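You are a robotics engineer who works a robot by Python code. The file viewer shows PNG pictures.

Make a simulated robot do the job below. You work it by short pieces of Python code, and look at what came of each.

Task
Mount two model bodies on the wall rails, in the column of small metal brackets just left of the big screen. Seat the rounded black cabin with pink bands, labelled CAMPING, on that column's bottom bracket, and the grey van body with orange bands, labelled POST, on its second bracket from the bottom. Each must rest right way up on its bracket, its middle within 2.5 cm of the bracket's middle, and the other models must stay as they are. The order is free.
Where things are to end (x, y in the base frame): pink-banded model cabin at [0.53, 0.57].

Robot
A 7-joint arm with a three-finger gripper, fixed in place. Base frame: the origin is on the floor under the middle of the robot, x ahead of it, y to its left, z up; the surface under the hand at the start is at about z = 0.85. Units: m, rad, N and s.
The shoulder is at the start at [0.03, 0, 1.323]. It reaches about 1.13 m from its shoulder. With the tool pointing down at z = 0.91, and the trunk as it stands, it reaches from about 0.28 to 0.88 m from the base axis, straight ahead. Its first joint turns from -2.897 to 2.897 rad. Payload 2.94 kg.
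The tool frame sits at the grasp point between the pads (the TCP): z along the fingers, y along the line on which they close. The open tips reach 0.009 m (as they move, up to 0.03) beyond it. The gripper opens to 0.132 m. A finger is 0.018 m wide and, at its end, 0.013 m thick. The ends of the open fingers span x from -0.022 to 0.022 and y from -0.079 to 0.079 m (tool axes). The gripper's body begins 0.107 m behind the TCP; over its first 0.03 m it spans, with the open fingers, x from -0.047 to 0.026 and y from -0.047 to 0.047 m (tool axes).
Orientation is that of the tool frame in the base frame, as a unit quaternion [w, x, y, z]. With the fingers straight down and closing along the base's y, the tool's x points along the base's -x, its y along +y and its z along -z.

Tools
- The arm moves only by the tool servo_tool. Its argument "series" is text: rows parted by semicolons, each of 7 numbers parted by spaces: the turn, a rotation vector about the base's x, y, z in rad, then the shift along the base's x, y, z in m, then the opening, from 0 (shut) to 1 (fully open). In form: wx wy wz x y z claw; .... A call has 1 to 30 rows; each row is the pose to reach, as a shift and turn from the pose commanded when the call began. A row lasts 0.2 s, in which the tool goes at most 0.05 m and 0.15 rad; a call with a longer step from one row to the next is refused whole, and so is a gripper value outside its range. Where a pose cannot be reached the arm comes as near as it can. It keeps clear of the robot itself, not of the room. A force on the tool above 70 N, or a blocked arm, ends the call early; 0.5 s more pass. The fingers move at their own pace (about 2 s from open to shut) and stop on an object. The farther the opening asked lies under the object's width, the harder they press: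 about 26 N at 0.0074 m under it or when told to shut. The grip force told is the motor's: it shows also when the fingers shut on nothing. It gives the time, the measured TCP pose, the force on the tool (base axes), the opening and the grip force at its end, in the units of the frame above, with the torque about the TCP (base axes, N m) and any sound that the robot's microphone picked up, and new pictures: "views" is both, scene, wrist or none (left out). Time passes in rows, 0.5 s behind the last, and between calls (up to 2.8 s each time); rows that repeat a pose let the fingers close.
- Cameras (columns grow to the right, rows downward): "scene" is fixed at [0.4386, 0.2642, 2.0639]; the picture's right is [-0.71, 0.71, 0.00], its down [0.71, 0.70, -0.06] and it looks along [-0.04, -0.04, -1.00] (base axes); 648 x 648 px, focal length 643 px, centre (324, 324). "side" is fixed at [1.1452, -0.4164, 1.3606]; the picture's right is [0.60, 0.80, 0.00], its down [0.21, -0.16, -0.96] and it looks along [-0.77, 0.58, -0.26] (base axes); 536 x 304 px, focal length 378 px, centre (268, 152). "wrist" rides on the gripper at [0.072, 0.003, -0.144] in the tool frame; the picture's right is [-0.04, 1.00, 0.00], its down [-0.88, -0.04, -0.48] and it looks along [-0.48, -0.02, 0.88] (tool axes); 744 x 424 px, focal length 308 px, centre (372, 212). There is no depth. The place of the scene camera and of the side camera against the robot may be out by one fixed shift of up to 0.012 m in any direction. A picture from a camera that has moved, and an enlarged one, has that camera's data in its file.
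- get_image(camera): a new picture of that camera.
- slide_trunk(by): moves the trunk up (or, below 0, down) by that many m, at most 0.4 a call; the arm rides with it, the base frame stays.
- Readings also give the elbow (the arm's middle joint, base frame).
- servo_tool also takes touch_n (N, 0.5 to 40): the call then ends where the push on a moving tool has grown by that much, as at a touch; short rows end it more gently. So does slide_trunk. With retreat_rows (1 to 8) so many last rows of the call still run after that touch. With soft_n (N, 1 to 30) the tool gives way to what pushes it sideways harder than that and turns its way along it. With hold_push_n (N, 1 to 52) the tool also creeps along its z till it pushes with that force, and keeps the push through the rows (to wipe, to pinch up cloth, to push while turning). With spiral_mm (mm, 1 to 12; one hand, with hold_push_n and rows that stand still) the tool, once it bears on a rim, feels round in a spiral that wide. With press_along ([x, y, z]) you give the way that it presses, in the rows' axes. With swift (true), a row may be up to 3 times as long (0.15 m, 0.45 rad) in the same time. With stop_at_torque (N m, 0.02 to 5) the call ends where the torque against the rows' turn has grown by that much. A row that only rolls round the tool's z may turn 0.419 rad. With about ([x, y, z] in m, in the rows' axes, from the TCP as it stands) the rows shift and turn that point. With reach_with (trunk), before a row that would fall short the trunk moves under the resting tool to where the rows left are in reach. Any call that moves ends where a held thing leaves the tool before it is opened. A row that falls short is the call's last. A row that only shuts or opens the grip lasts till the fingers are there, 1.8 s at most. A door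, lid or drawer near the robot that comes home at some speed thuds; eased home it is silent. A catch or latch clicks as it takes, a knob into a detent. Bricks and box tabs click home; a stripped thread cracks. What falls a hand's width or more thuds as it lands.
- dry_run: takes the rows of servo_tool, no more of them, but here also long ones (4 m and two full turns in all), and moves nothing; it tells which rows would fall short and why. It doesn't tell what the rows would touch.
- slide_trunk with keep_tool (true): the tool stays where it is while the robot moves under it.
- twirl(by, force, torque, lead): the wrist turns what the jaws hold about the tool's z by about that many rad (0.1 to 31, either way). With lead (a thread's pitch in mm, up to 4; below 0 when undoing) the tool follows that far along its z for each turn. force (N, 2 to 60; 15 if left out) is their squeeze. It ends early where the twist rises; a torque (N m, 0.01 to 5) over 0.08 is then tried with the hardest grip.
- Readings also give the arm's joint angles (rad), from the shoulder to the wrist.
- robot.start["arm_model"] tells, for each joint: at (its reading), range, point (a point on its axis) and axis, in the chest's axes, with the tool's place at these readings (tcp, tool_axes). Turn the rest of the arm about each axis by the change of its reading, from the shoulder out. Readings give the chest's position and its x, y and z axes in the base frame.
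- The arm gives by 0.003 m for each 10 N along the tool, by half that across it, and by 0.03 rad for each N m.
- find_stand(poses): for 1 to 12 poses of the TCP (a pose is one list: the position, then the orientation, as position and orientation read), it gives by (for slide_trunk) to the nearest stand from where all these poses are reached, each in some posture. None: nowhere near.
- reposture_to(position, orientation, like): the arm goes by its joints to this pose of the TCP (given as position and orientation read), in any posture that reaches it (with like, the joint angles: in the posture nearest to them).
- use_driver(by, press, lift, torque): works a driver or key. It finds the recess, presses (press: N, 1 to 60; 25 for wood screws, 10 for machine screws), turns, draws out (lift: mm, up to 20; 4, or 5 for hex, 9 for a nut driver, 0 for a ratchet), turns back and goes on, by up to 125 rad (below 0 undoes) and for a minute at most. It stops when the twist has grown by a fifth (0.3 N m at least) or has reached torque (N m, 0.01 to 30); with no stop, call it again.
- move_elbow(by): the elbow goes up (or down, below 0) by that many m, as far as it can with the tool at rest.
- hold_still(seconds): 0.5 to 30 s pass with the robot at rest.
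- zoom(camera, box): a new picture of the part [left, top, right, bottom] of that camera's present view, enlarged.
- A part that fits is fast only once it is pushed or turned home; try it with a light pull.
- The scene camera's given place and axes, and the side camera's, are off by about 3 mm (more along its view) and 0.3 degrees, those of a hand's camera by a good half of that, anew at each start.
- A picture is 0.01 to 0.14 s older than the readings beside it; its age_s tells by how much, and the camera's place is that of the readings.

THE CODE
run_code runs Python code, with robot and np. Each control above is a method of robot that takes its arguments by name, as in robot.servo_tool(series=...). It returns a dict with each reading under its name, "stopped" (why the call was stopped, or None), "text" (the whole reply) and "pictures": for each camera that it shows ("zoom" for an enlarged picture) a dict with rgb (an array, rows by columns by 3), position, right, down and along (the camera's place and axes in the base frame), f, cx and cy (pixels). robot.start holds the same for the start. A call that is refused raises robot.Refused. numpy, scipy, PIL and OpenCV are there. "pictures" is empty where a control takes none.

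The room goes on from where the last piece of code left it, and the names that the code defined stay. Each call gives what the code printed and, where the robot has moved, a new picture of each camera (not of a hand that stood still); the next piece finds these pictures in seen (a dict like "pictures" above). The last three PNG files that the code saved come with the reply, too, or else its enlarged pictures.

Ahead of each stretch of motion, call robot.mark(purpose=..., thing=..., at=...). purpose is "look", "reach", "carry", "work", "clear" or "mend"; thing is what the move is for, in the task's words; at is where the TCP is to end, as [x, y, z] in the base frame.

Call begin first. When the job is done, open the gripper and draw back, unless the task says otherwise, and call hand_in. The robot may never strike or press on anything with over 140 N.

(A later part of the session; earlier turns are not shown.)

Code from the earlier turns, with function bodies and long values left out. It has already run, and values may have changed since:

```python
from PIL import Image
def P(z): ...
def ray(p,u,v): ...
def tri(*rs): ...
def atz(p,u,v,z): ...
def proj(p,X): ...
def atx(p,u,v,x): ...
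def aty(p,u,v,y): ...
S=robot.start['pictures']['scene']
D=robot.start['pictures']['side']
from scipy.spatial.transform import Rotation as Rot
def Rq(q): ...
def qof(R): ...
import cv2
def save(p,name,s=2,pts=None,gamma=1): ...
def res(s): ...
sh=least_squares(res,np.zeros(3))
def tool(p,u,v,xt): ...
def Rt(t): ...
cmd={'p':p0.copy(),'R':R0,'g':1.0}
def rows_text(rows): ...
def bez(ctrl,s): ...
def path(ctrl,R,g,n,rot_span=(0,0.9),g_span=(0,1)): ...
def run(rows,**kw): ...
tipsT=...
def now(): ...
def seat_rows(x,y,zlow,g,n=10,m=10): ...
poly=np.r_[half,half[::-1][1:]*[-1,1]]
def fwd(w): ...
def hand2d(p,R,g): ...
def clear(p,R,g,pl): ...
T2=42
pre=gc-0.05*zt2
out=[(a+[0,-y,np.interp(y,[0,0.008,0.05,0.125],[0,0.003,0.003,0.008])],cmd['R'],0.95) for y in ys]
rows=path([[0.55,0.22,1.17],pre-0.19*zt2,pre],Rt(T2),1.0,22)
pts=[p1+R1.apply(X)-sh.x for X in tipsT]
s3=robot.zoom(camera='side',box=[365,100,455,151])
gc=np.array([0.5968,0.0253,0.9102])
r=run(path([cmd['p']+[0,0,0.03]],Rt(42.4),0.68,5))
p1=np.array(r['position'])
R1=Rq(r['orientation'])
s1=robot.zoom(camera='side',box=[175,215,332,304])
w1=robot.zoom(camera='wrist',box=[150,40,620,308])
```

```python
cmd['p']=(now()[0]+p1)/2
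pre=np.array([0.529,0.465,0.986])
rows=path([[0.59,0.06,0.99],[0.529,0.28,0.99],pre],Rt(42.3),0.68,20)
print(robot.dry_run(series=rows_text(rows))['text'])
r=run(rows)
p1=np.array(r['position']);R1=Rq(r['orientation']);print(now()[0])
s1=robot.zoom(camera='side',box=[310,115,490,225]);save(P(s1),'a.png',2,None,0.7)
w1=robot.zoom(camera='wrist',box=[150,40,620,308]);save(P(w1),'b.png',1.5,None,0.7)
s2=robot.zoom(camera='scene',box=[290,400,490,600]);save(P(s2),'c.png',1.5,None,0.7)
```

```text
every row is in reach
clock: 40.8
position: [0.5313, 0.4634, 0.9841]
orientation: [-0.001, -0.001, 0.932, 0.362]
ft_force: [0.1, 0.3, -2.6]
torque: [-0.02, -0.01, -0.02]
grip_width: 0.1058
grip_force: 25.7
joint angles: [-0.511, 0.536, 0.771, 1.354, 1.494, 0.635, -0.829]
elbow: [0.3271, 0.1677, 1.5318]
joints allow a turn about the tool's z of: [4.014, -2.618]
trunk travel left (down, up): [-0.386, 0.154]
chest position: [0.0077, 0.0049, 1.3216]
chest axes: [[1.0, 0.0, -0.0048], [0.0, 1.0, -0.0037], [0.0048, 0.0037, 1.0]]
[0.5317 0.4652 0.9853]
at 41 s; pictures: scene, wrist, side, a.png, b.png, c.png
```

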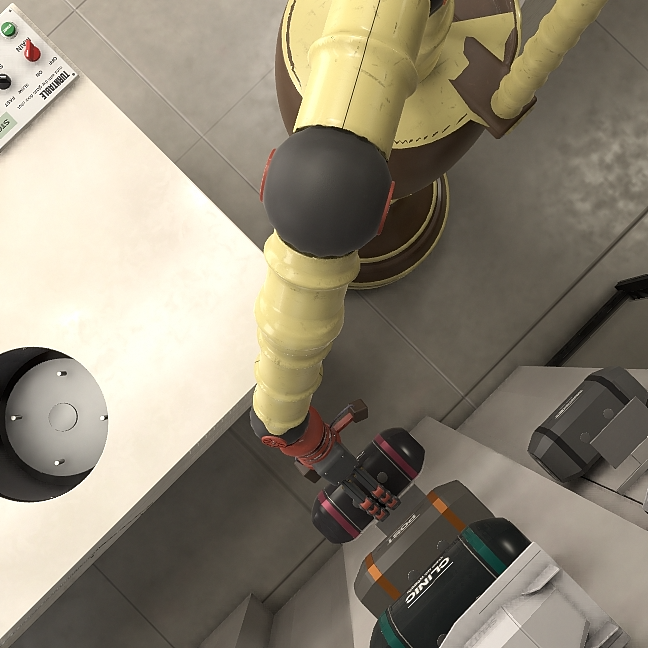

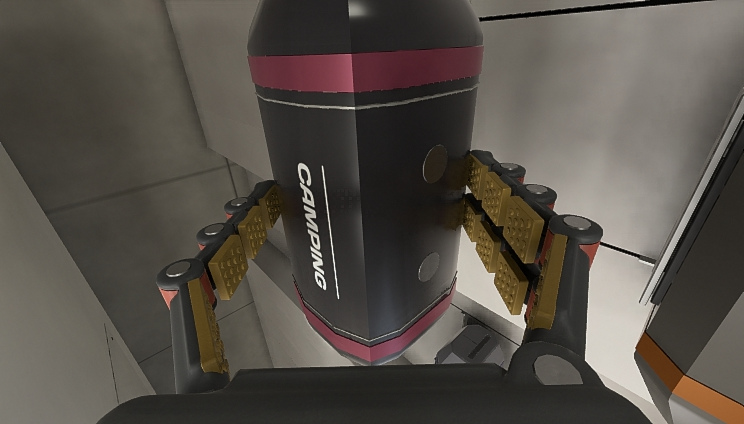

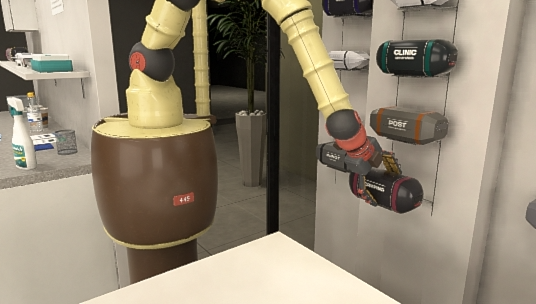

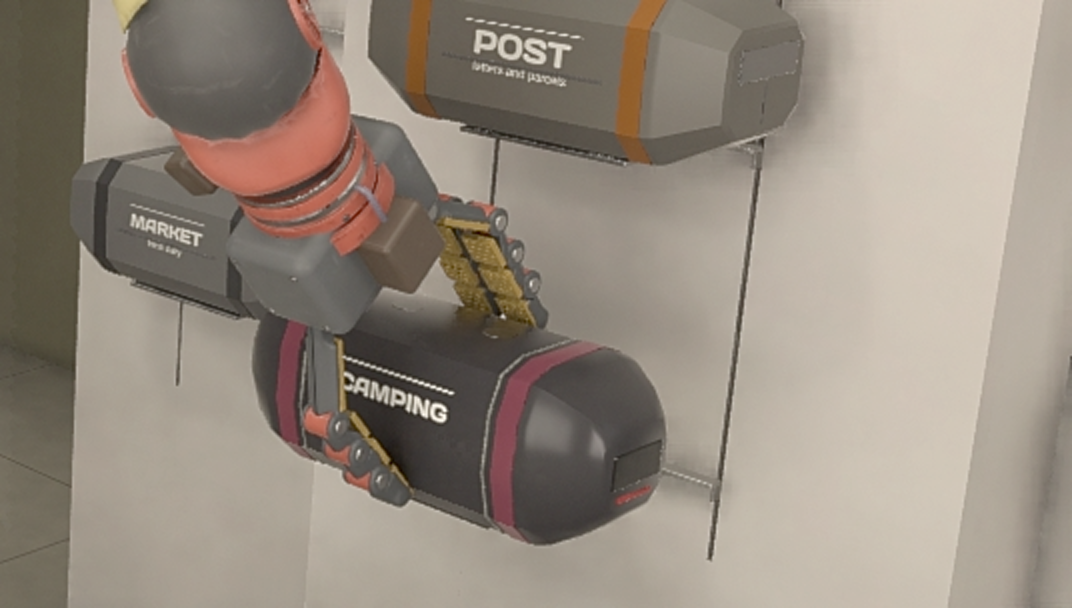

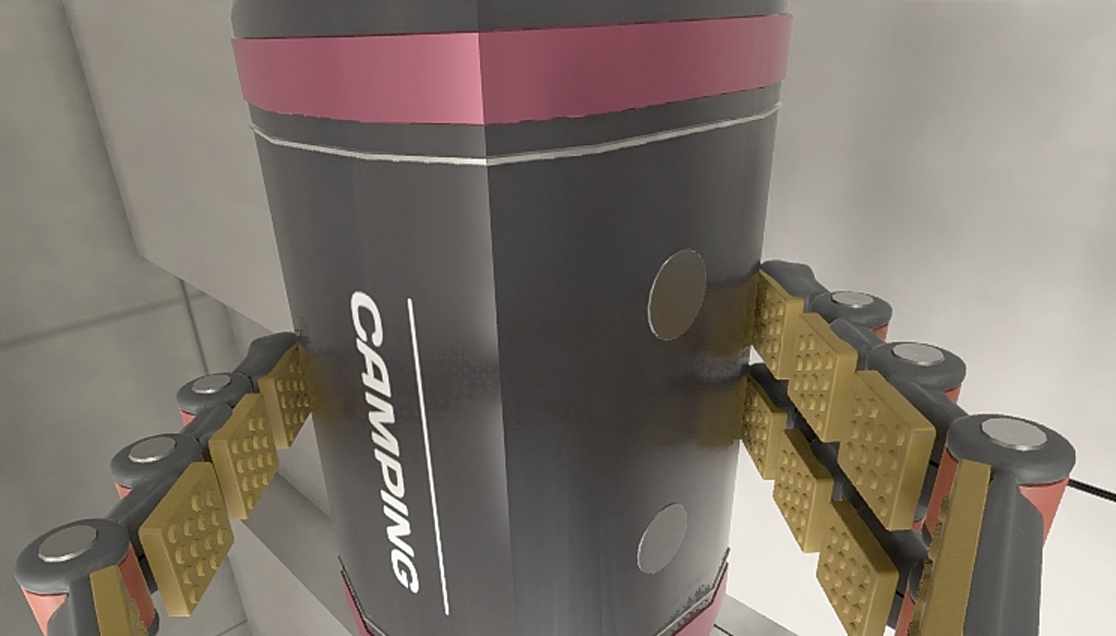

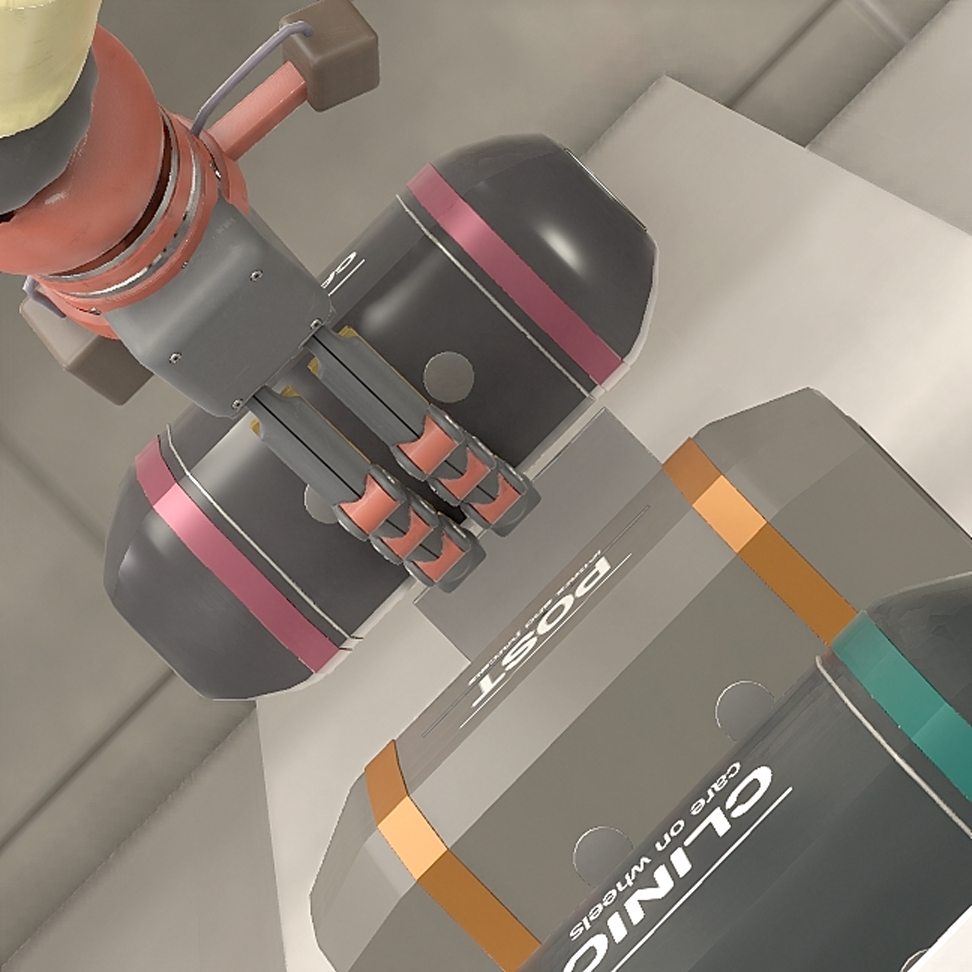

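```python
for a,b in [((449,376),(405,308)),((329,498),(500,331)),((190,476),(504,371))]:
    x,e=tri(ray(P(s2),a[0]/1.5,a[1]/1.5),ray(P(s1),b[0]/2,b[1]/2));print(x,e)
print('knuckle top',atx(P(s1),498/2,207/2,0.533+0.022),'tip',atx(P(s1),548/2,317/2,0.533+0.02))
print('tip scene',atz(P(s2),541/1.5,497/1.5,1.018))
```

```text
[0.5049 0.4625 1.0205] [0.0, 0.0]
[0.5614 0.4625 1.023 ] [0.0009, 0.0009]
[0.5895 0.4261 1.0177] [0.0011, 0.0011]
knuckle top [0.555  0.4624 1.0863] tip [0.553  0.5184 1.0171]
tip scene [0.5117 0.5122 1.018 ]
at 41 s; pictures: none, as the robot has not moved
```

```python
cmd['p']=(now()[0]+p1)/2
a=cmd['p'].copy()
r=run(seat_rows(a[0]-0.0035,a[1]+0.092,a[2]-0.013,0.68),touch_n=3)
p1=np.array(r['position']);R1=Rq(r['orientation']);print(now()[0])
s1=robot.zoom(camera='side',box=[340,125,490,215]);save(P(s1),'a.png',2,[[0.4801,0.5306,0.9171],[0.5786,0.5304,0.9172]],0.6)
s2=robot.zoom(camera='scene',box=[320,430,490,600]);save(P(s2),'c.png',1.5,None,0.7)
```

```text
clock: 47.0
position: [0.5285, 0.5558, 0.9742]
orientation: [-0.001, -0.003, 0.932, 0.364]
ft_force: [0.0, 0.7, 0.7]
torque: [-0.02, -0.03, -0.04]
grip_width: 0.1058
grip_force: 26.1
joint angles: [-0.642, 0.654, 0.702, 1.23, 1.497, 0.576, -0.691]
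elbow: [0.3202, 0.2163, 1.506]
joints allow a turn about the tool's z of: [3.84, -2.967]
trunk travel left (down, up): [-0.386, 0.154]
chest position: [0.007, 0.0058, 1.3218]
chest axes: [[1.0, 0.0, -0.0048], [0.0, 1.0, -0.0045], [0.0048, 0.0045, 1.0]]
stopped in row 19: the force on the tool changed by as much as was asked; the commanded pose now lies on the row's line, as far along as the tool got
[0.5284 0.5572 0.9771]
at 47 s; pictures: scene, wrist, side, a.png, c.png
```

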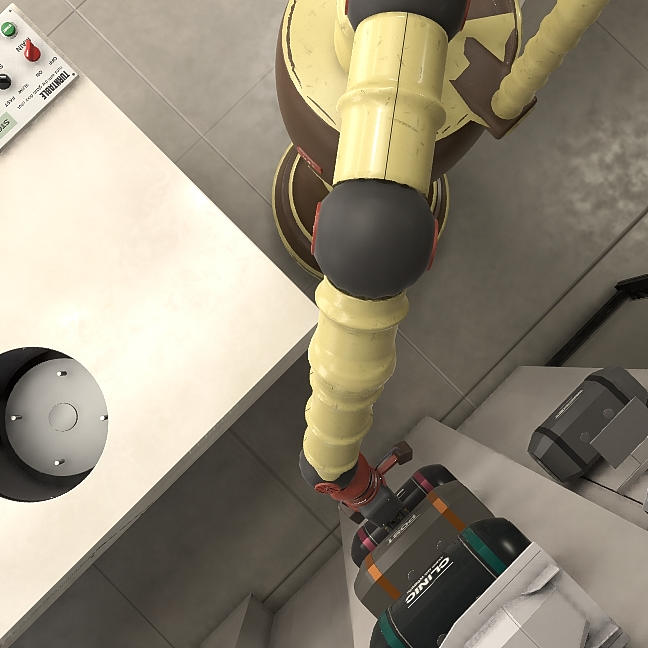

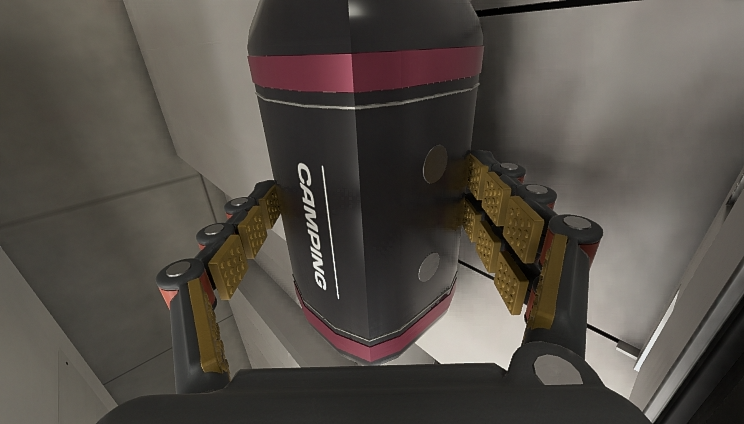

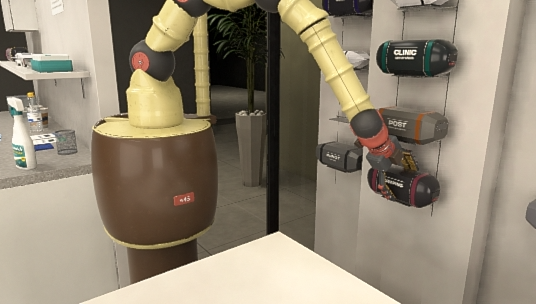

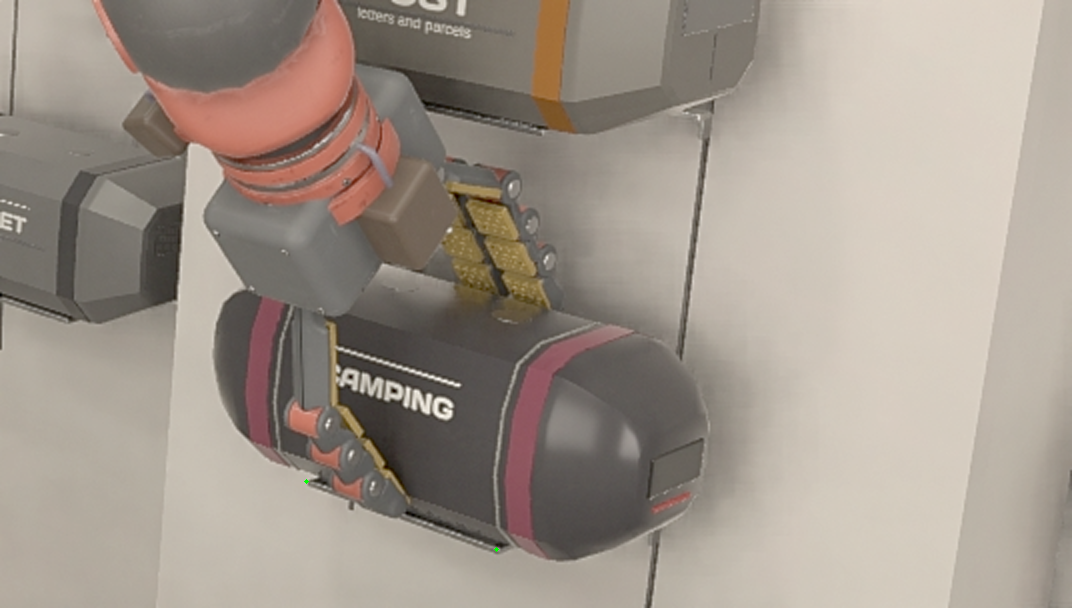

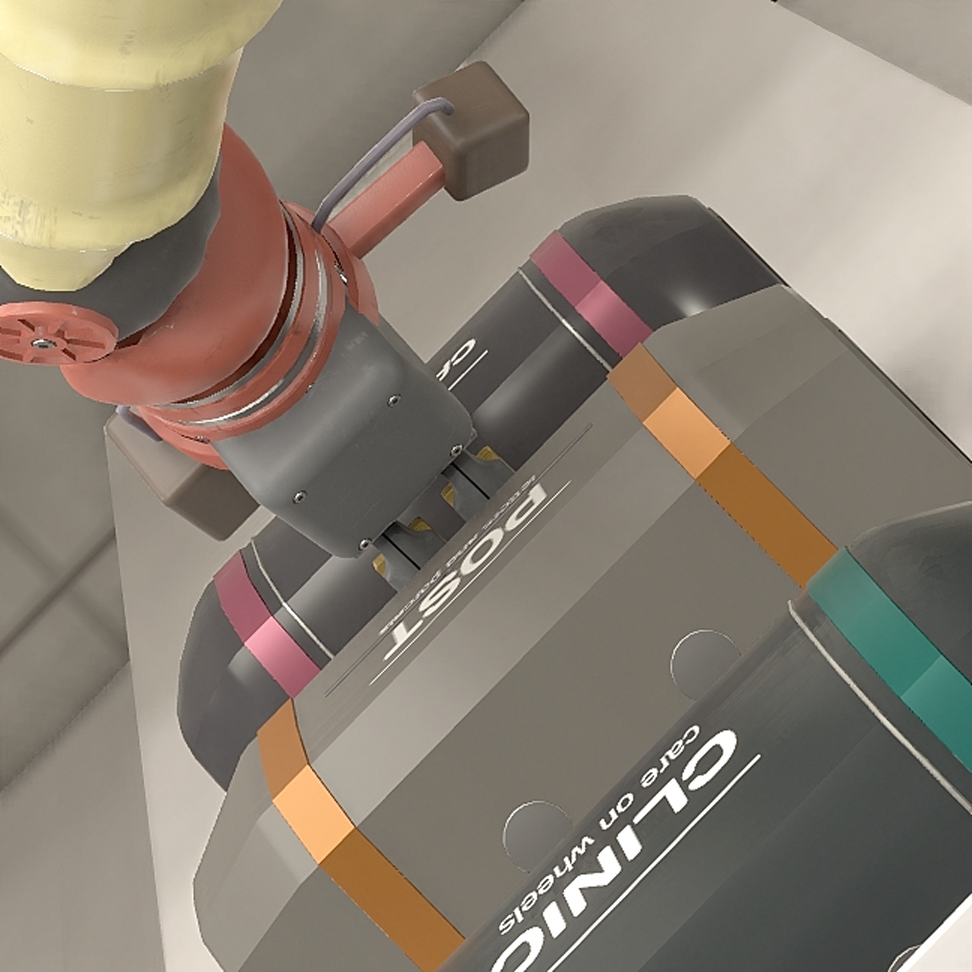

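```python
x,e=tri(ray(P(s2),284/1.5,604/1.5),ray(P(s1),522/2,362/2));print('cabin middle (camera frame)',x+[-0.0562,0.0375,0.006],e)
cmd['p']=(now()[0]+p1)/2
robot.mark(purpose='clear',thing='rounded black cabin with pink bands, labelled CAMPING',at=[0.528,0.34,1.03])
r=run([(cmd['p'],cmd['R'],0.965)])
p1=np.array(r['position']);R1=Rq(r['orientation']);print(now()[0])
s3=robot.zoom(camera='side',box=[360,132,460,189]);save(P(s3),'a.png',2,None,0.6)
s1=robot.zoom(camera='side',box=[340,125,490,215]);save(P(s1),'b.png',2,None,0.6)
```

```text
cabin middle (camera frame) [0.5315 0.5543 1.0138] [0.0016, 0.0016]
clock: 48.5
position: [0.5276, 0.5552, 0.9756]
orientation: [-0.002, -0.001, 0.932, 0.363]
ft_force: [0.3, 0.1, 0.8]
mean force: [0.18, 0.16, 0.04]
torque: [-0.01, 0.0, -0.01]
grip_width: 0.1268
grip_force: 0.0
joint angles: [-0.642, 0.653, 0.703, 1.232, 1.497, 0.576, -0.693]
elbow: [0.3206, 0.2139, 1.5045]
joints allow a turn about the tool's z of: [3.84, -2.967]
trunk travel left (down, up): [-0.386, 0.154]
chest position: [0.007, 0.0057, 1.3218]
chest axes: [[1.0, 0.0, -0.0048], [0.0, 1.0, -0.0044], [0.0048, 0.0044, 1.0]]
[0.5275 0.5579 0.9758]
at 49 s; pictures: scene, wrist, side, a.png, b.png
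```

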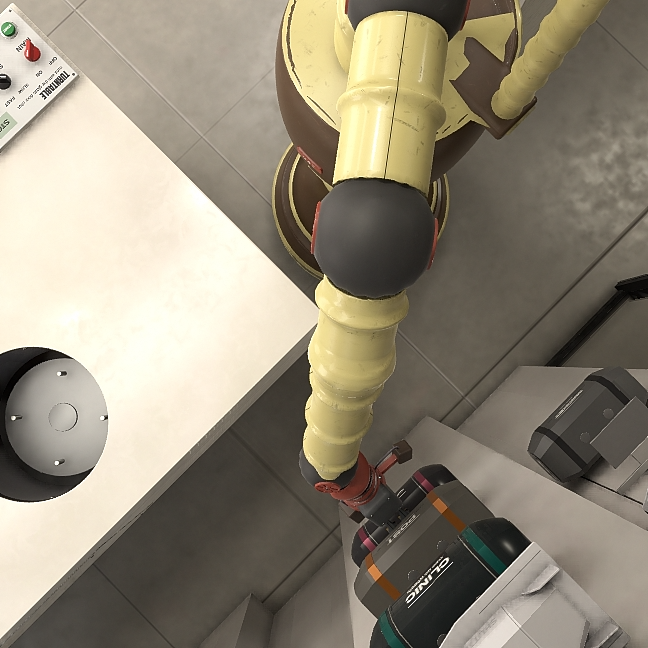

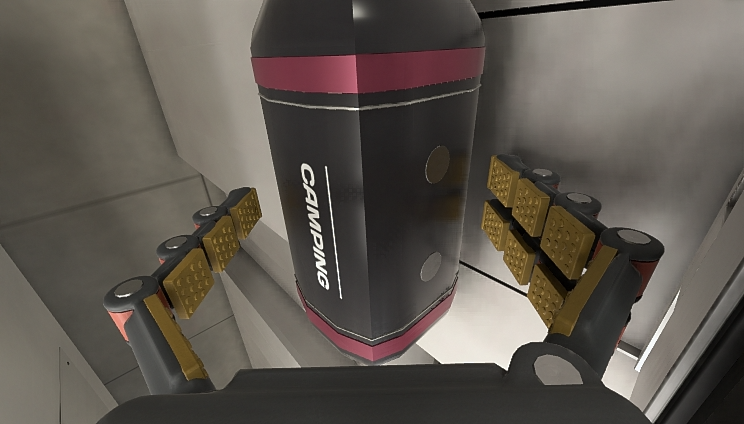

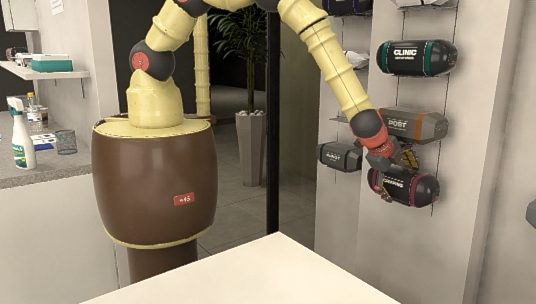

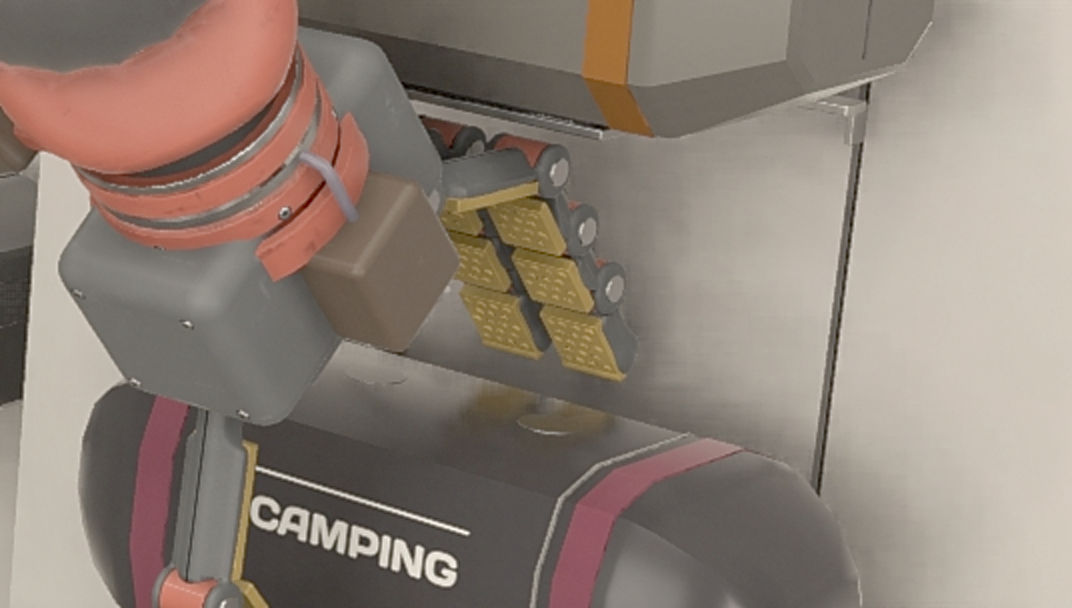

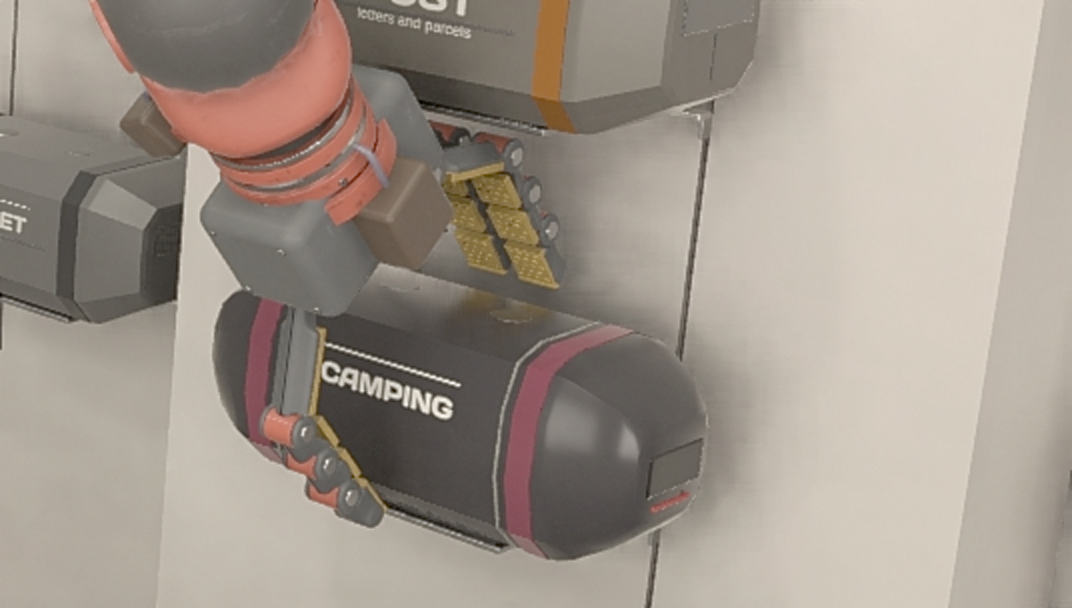

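```python
xx=0.5290+0.022
tipm=atx(P(s3),622/2,380/2,xx);knm=atx(P(s3),560/2,172/2,xx+0.002);dot=atx(P(s3),549/2,422/2,0.5305+0.028)
print('tip',tipm,'knuckle',knm,'roof dot',dot)
Rn=Rt(42.55);g=0.1268/0.132
tipT=np.array([0,0.0634,fwd(0.1268)]);knT=tipT+[0,0.0135,-0.081]
print(tipm-Rn.apply(tipT),knm-Rn.apply(knT))
pcam=((tipm-Rn.apply(tipT))+(knm-Rn.apply(knT)))/2
cab=poly+[0.5543,dot[2]-0.096]
plate2=[(0.531,1.0995),(0.62,1.0995),(0.62,1.103),(0.531,1.103)];plate1=[(0.5305,0.9135),(0.62,0.9135),(0.62,0.917),(0.5305,0.917)]
van=[(0.506,1.177),(0.506,1.12),(0.5205,1.1045),(0.584,1.1045),(0.598,1.177),(0.52,1.191)]
ys=[0.002,0.007,0.014,0.023,0.034,0.047,0.063,0.082,0.105,0.13,0.155,0.178,0.197,0.211,0.219,0.222]
outs=[]
for y in ys:
    dt=np.interp(y,[0,0.005,0.06,0.12],[0,0,9,12]);dz=np.interp(y,[0,0.007,0.05,0.12,0.222],[0,0.002,0.002,0.008,0.03])
    R=Rt(42.55+dt);kn=pcam+Rn.apply(knT)+[0,-y,dz];p=kn-R.apply(knT)
    outs.append((p-pcam,dt,y))
    print(round(y,3),round(dt,1),p-pcam,[round(clear(p,R,g,o),4) for o in (cab,plate2,van,plate1)])
cmd['p']=(now()[0]+p1)/2
out=[(cmd['p']+d,Rot.from_rotvec([np.radians(dt),0,0])*cmd['R'],0.965 if y<0.12 else 1.0) for d,dt,y in outs]
print(robot.dry_run(series=rows_text(out))['text'])
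```

```text
tip [0.551  0.6031 1.0146] knuckle [0.553  0.5574 1.0831] roof dot [0.5585 0.5557 1.0135]
[0.551  0.549  0.9797] [0.553  0.5482 0.9794]
0.002 0.0 [ 0.     -0.002   0.0006] [0.0078, 0.0082, 0.0132, 0.0263]
0.007 0.3 [ 0.     -0.0064  0.0019] [0.0111, 0.0068, 0.0118, 0.0305]
0.014 1.5 [ 0.     -0.0113  0.0018] [0.0102, 0.0068, 0.0118, 0.0336]
0.023 2.9 [ 0.     -0.0177  0.0017] [0.0086, 0.0068, 0.0118, 0.038]
0.034 4.7 [ 0.     -0.0254  0.0016] [0.0082, 0.0084, 0.0118, 0.0435]
0.047 6.9 [ 0.     -0.0345  0.0016] [0.0094, 0.0172, 0.014, 0.0502]
0.063 9.2 [ 0.     -0.0464  0.003 ] [0.0123, 0.0257, 0.0236, 0.0597]
0.082 10.1 [ 0.     -0.0637  0.0047] [0.0161, 0.0365, 0.0327, 0.0761]
0.105 11.2 [ 0.     -0.0846  0.0069] [0.0258, 0.0466, 0.0445, 0.0959]
0.13 12.0 [ 0.     -0.1082  0.0105] [0.0426, 0.0633, 0.0574, 0.119]
0.155 12.0 [ 0.     -0.1332  0.0159] [0.065, 0.0793, 0.0721, 0.142]
0.178 12.0 [ 0.     -0.1562  0.0209] [0.0866, 0.0967, 0.0877, 0.1585]
0.197 12.0 [ 0.     -0.1752  0.025 ] [0.1051, 0.1127, 0.0998, 0.1735]
0.211 12.0 [ 0.     -0.1892  0.028 ] [0.1189, 0.125, 0.11, 0.185]
0.219 12.0 [ 0.     -0.1972  0.0297] [0.1268, 0.1323, 0.1162, 0.1917]
0.222 12.0 [ 0.     -0.2002  0.0303] [0.1298, 0.135, 0.1186, 0.1943]
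every row is in reach
at 49 s; pictures: scene, wrist, side
```

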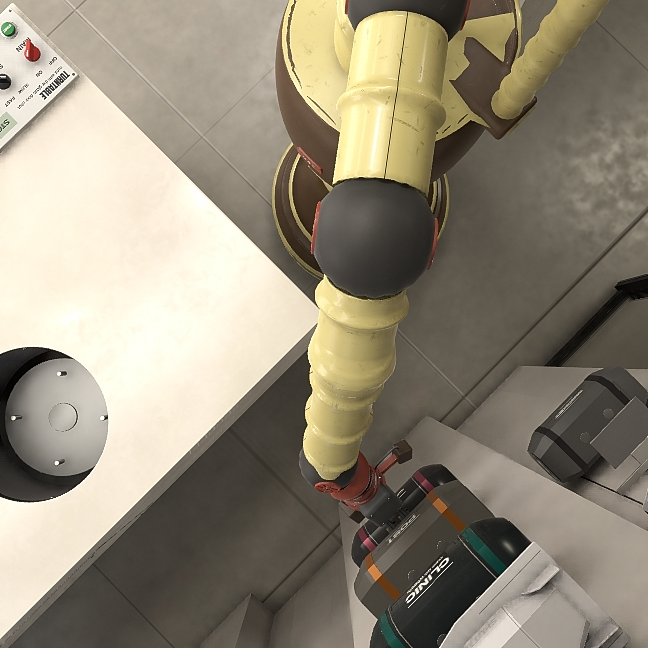

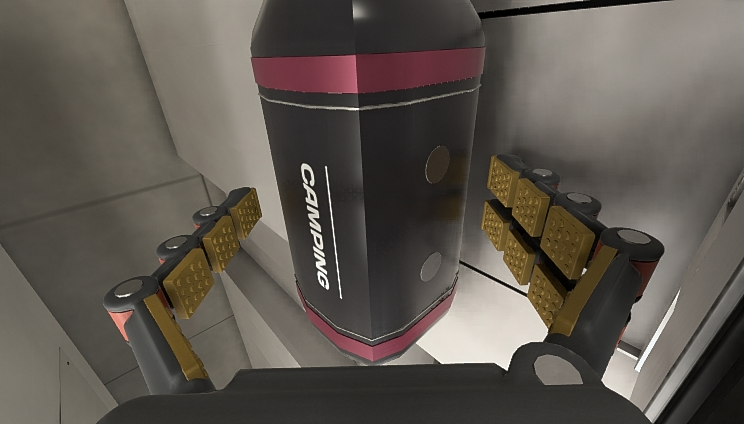

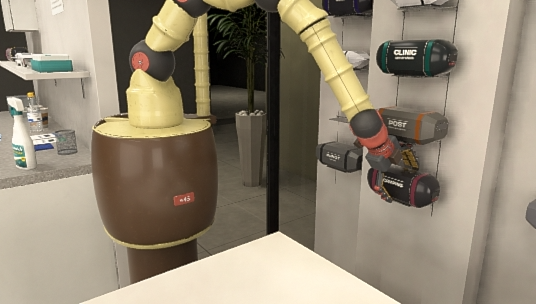

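```python
robot.mark(purpose='clear',thing='rounded black cabin with pink bands, labelled CAMPING',at=[float(v) for v in out[-1][0]])
r=run(out)
f1=robot.zoom(camera='side',box=[358,162,452,215]);save(P(f1),'a.png',2,None,0.6)
f2=robot.zoom(camera='side',box=[365,100,455,151]);save(P(f2),'b.png',2,None,0.7)
f3=robot.zoom(camera='scene',box=[320,430,490,600]);save(P(f3),'c.png',1.5,None,0.7)
```

```text
clock: 52.0
position: [0.5272, 0.3545, 1.0067]
orientation: [0.0, 0.0, 0.89, 0.456]
ft_force: [0.6, 0.0, -1.0]
torque: [0.0, -0.04, -0.02]
grip_width: 0.1321
grip_force: 0.0
joint angles: [-0.265, 0.414, 0.944, 1.401, 1.548, 0.901, -1.096]
elbow: [0.3374, 0.0848, 1.5317]
joints allow a turn about the tool's z of: [4.189, -2.269]
trunk travel left (down, up): [-0.386, 0.154]
chest position: [0.0057, 0.003, 1.3231]
chest axes: [[1.0, 0.0, -0.0048], [0.0, 1.0, -0.0024], [0.0048, 0.0024, 1.0]]
at 52 s; pictures: scene, wrist, side, a.png, b.png, c.png
```

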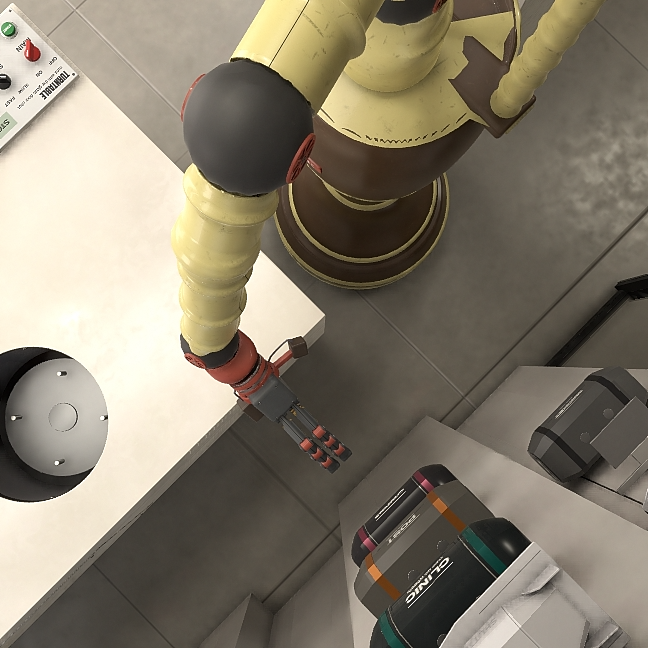

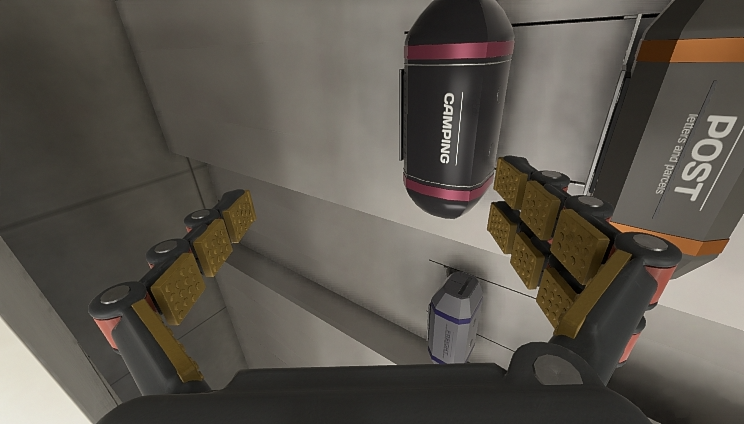

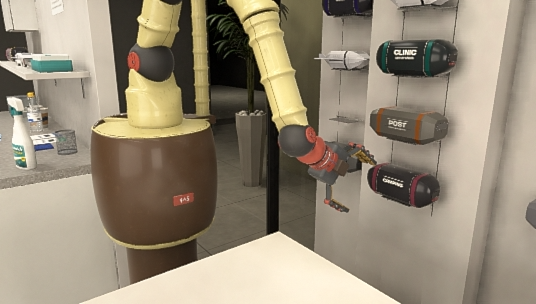

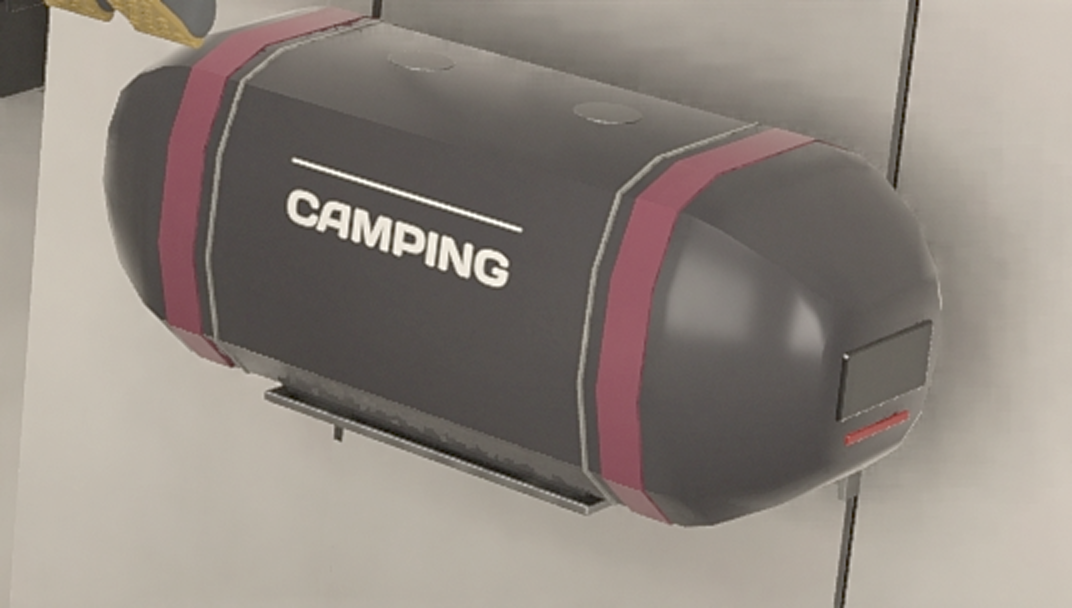

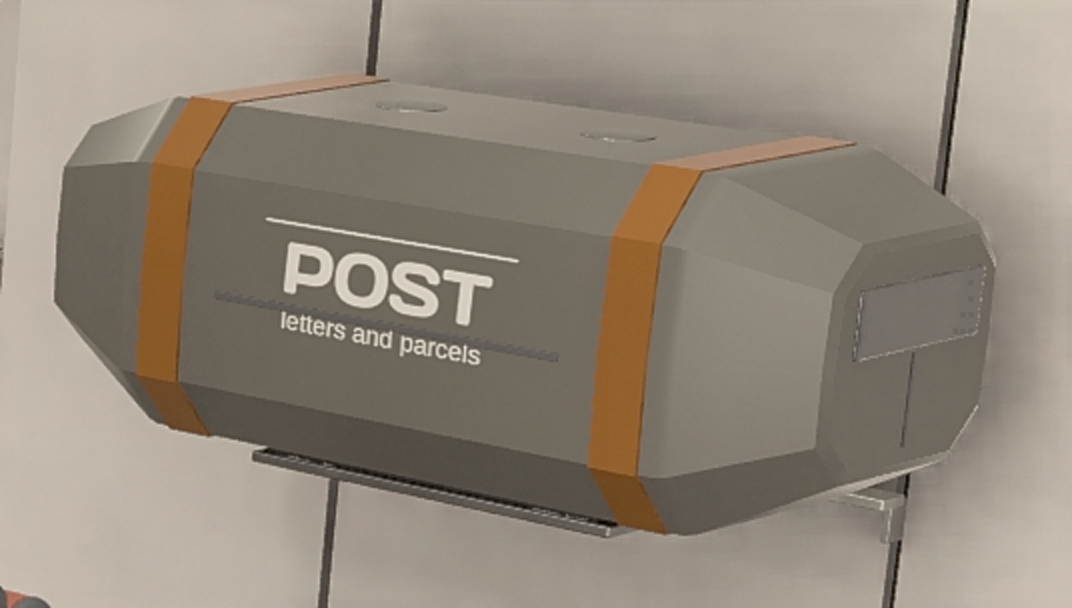

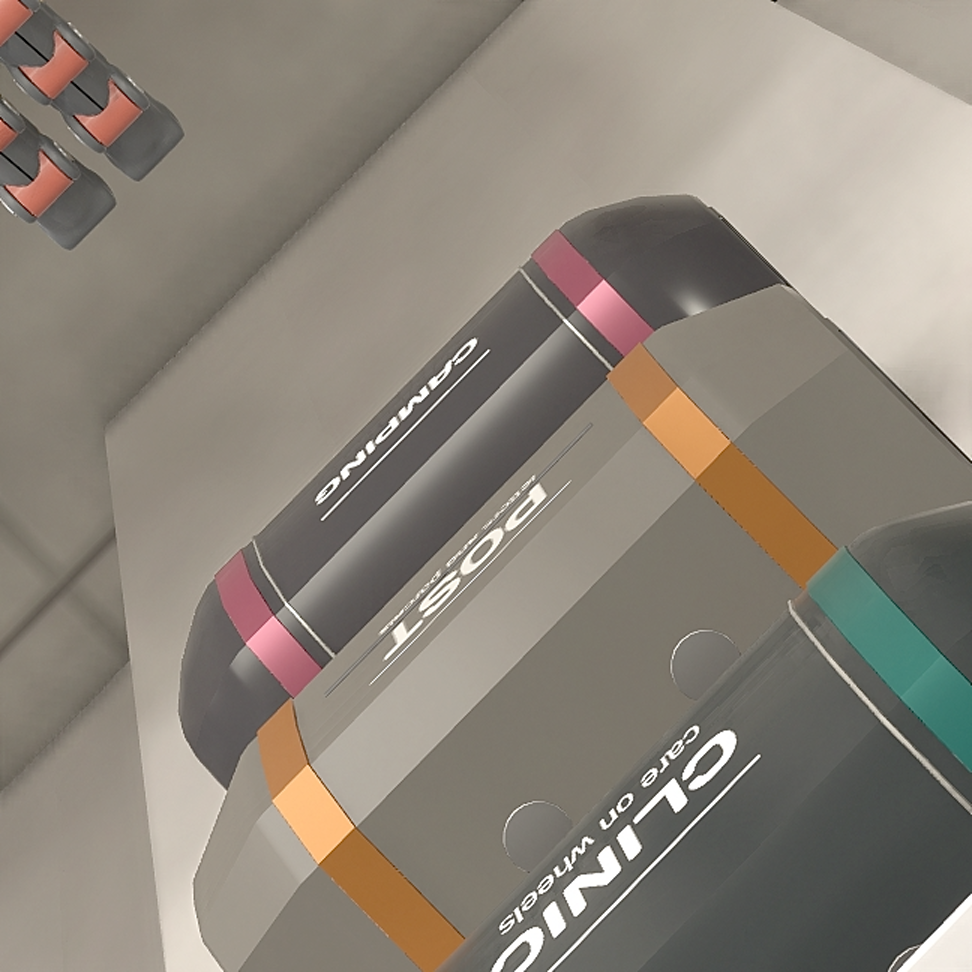

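```python
t=lambda a,p,b:tri(ray(P(f3),a[0]/1.5,a[1]/1.5),ray(P(p),b[0]/2,b[1]/2))[0]
mid=np.array([0.5292,0.5574])
c=(t((285,604),f1,(620,192))+t((563,319),f1,(242,84)))/2+[0,0.038,0]
v=(t((706,665),f2,(412,106))+t((538,836),f2,(618,135)))/2
print('cabin off',c[:2]-mid,'base',(c+sh.x)[:2]);print('van off',v[:2]-mid,'base',(v+sh.x)[:2])
A=np.hstack([D['rgb'][:230,300:536],seen['side']['rgb'][:230,300:536]]);Image.fromarray(cv2.resize(A,None,fx=2.5,fy=2.5)).save('a.png')
B=np.hstack([S['rgb'][340:,340:],seen['scene']['rgb'][340:,340:]]);Image.fromarray(cv2.resize(B,None,fx=2,fy=2)).save('b.png')
```

```text
cabin off [ 0.0016 -0.0028] base [0.529  0.5607]
van off [ 0.0006 -0.0054] base [0.528  0.5581]
at 52 s; pictures: a.png, b.png
```

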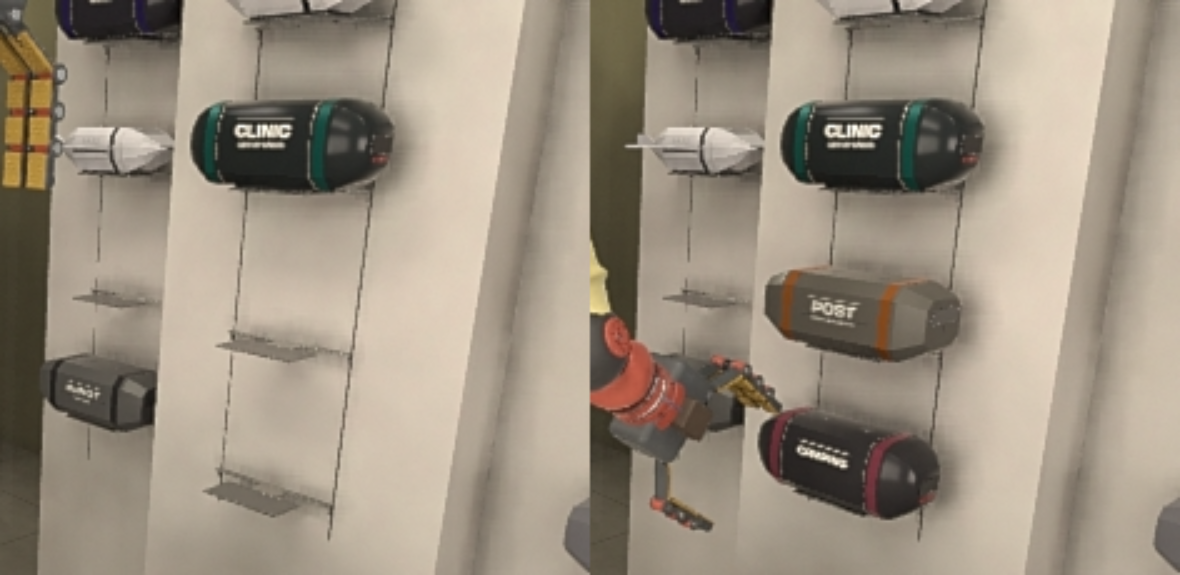

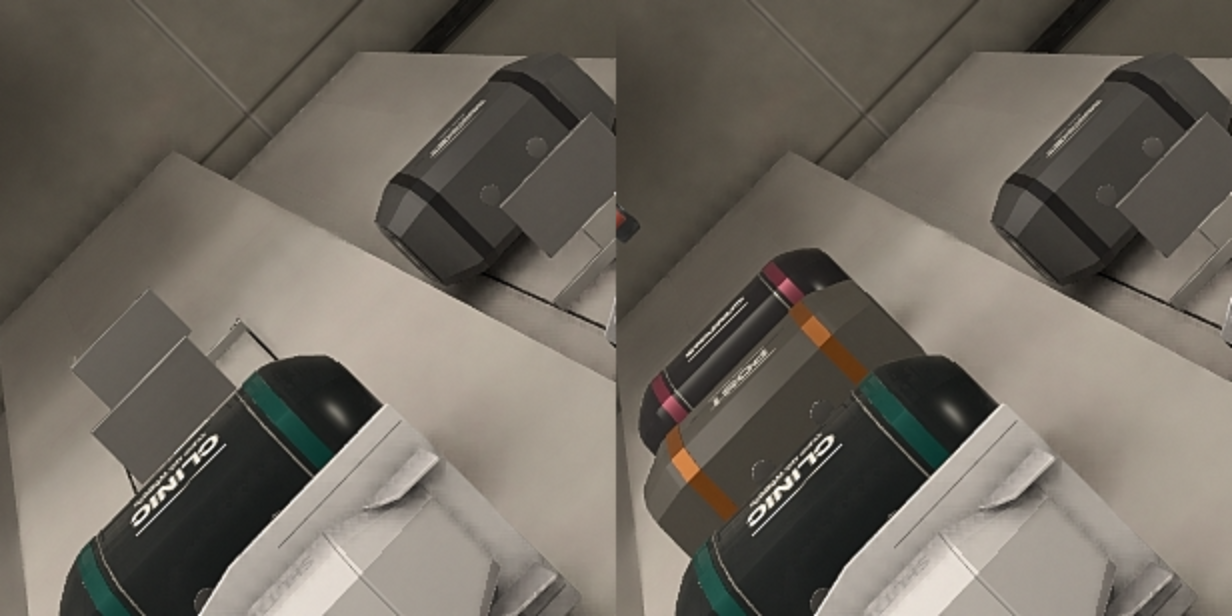

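Request:
hand_in()

```text
Handed in.
```

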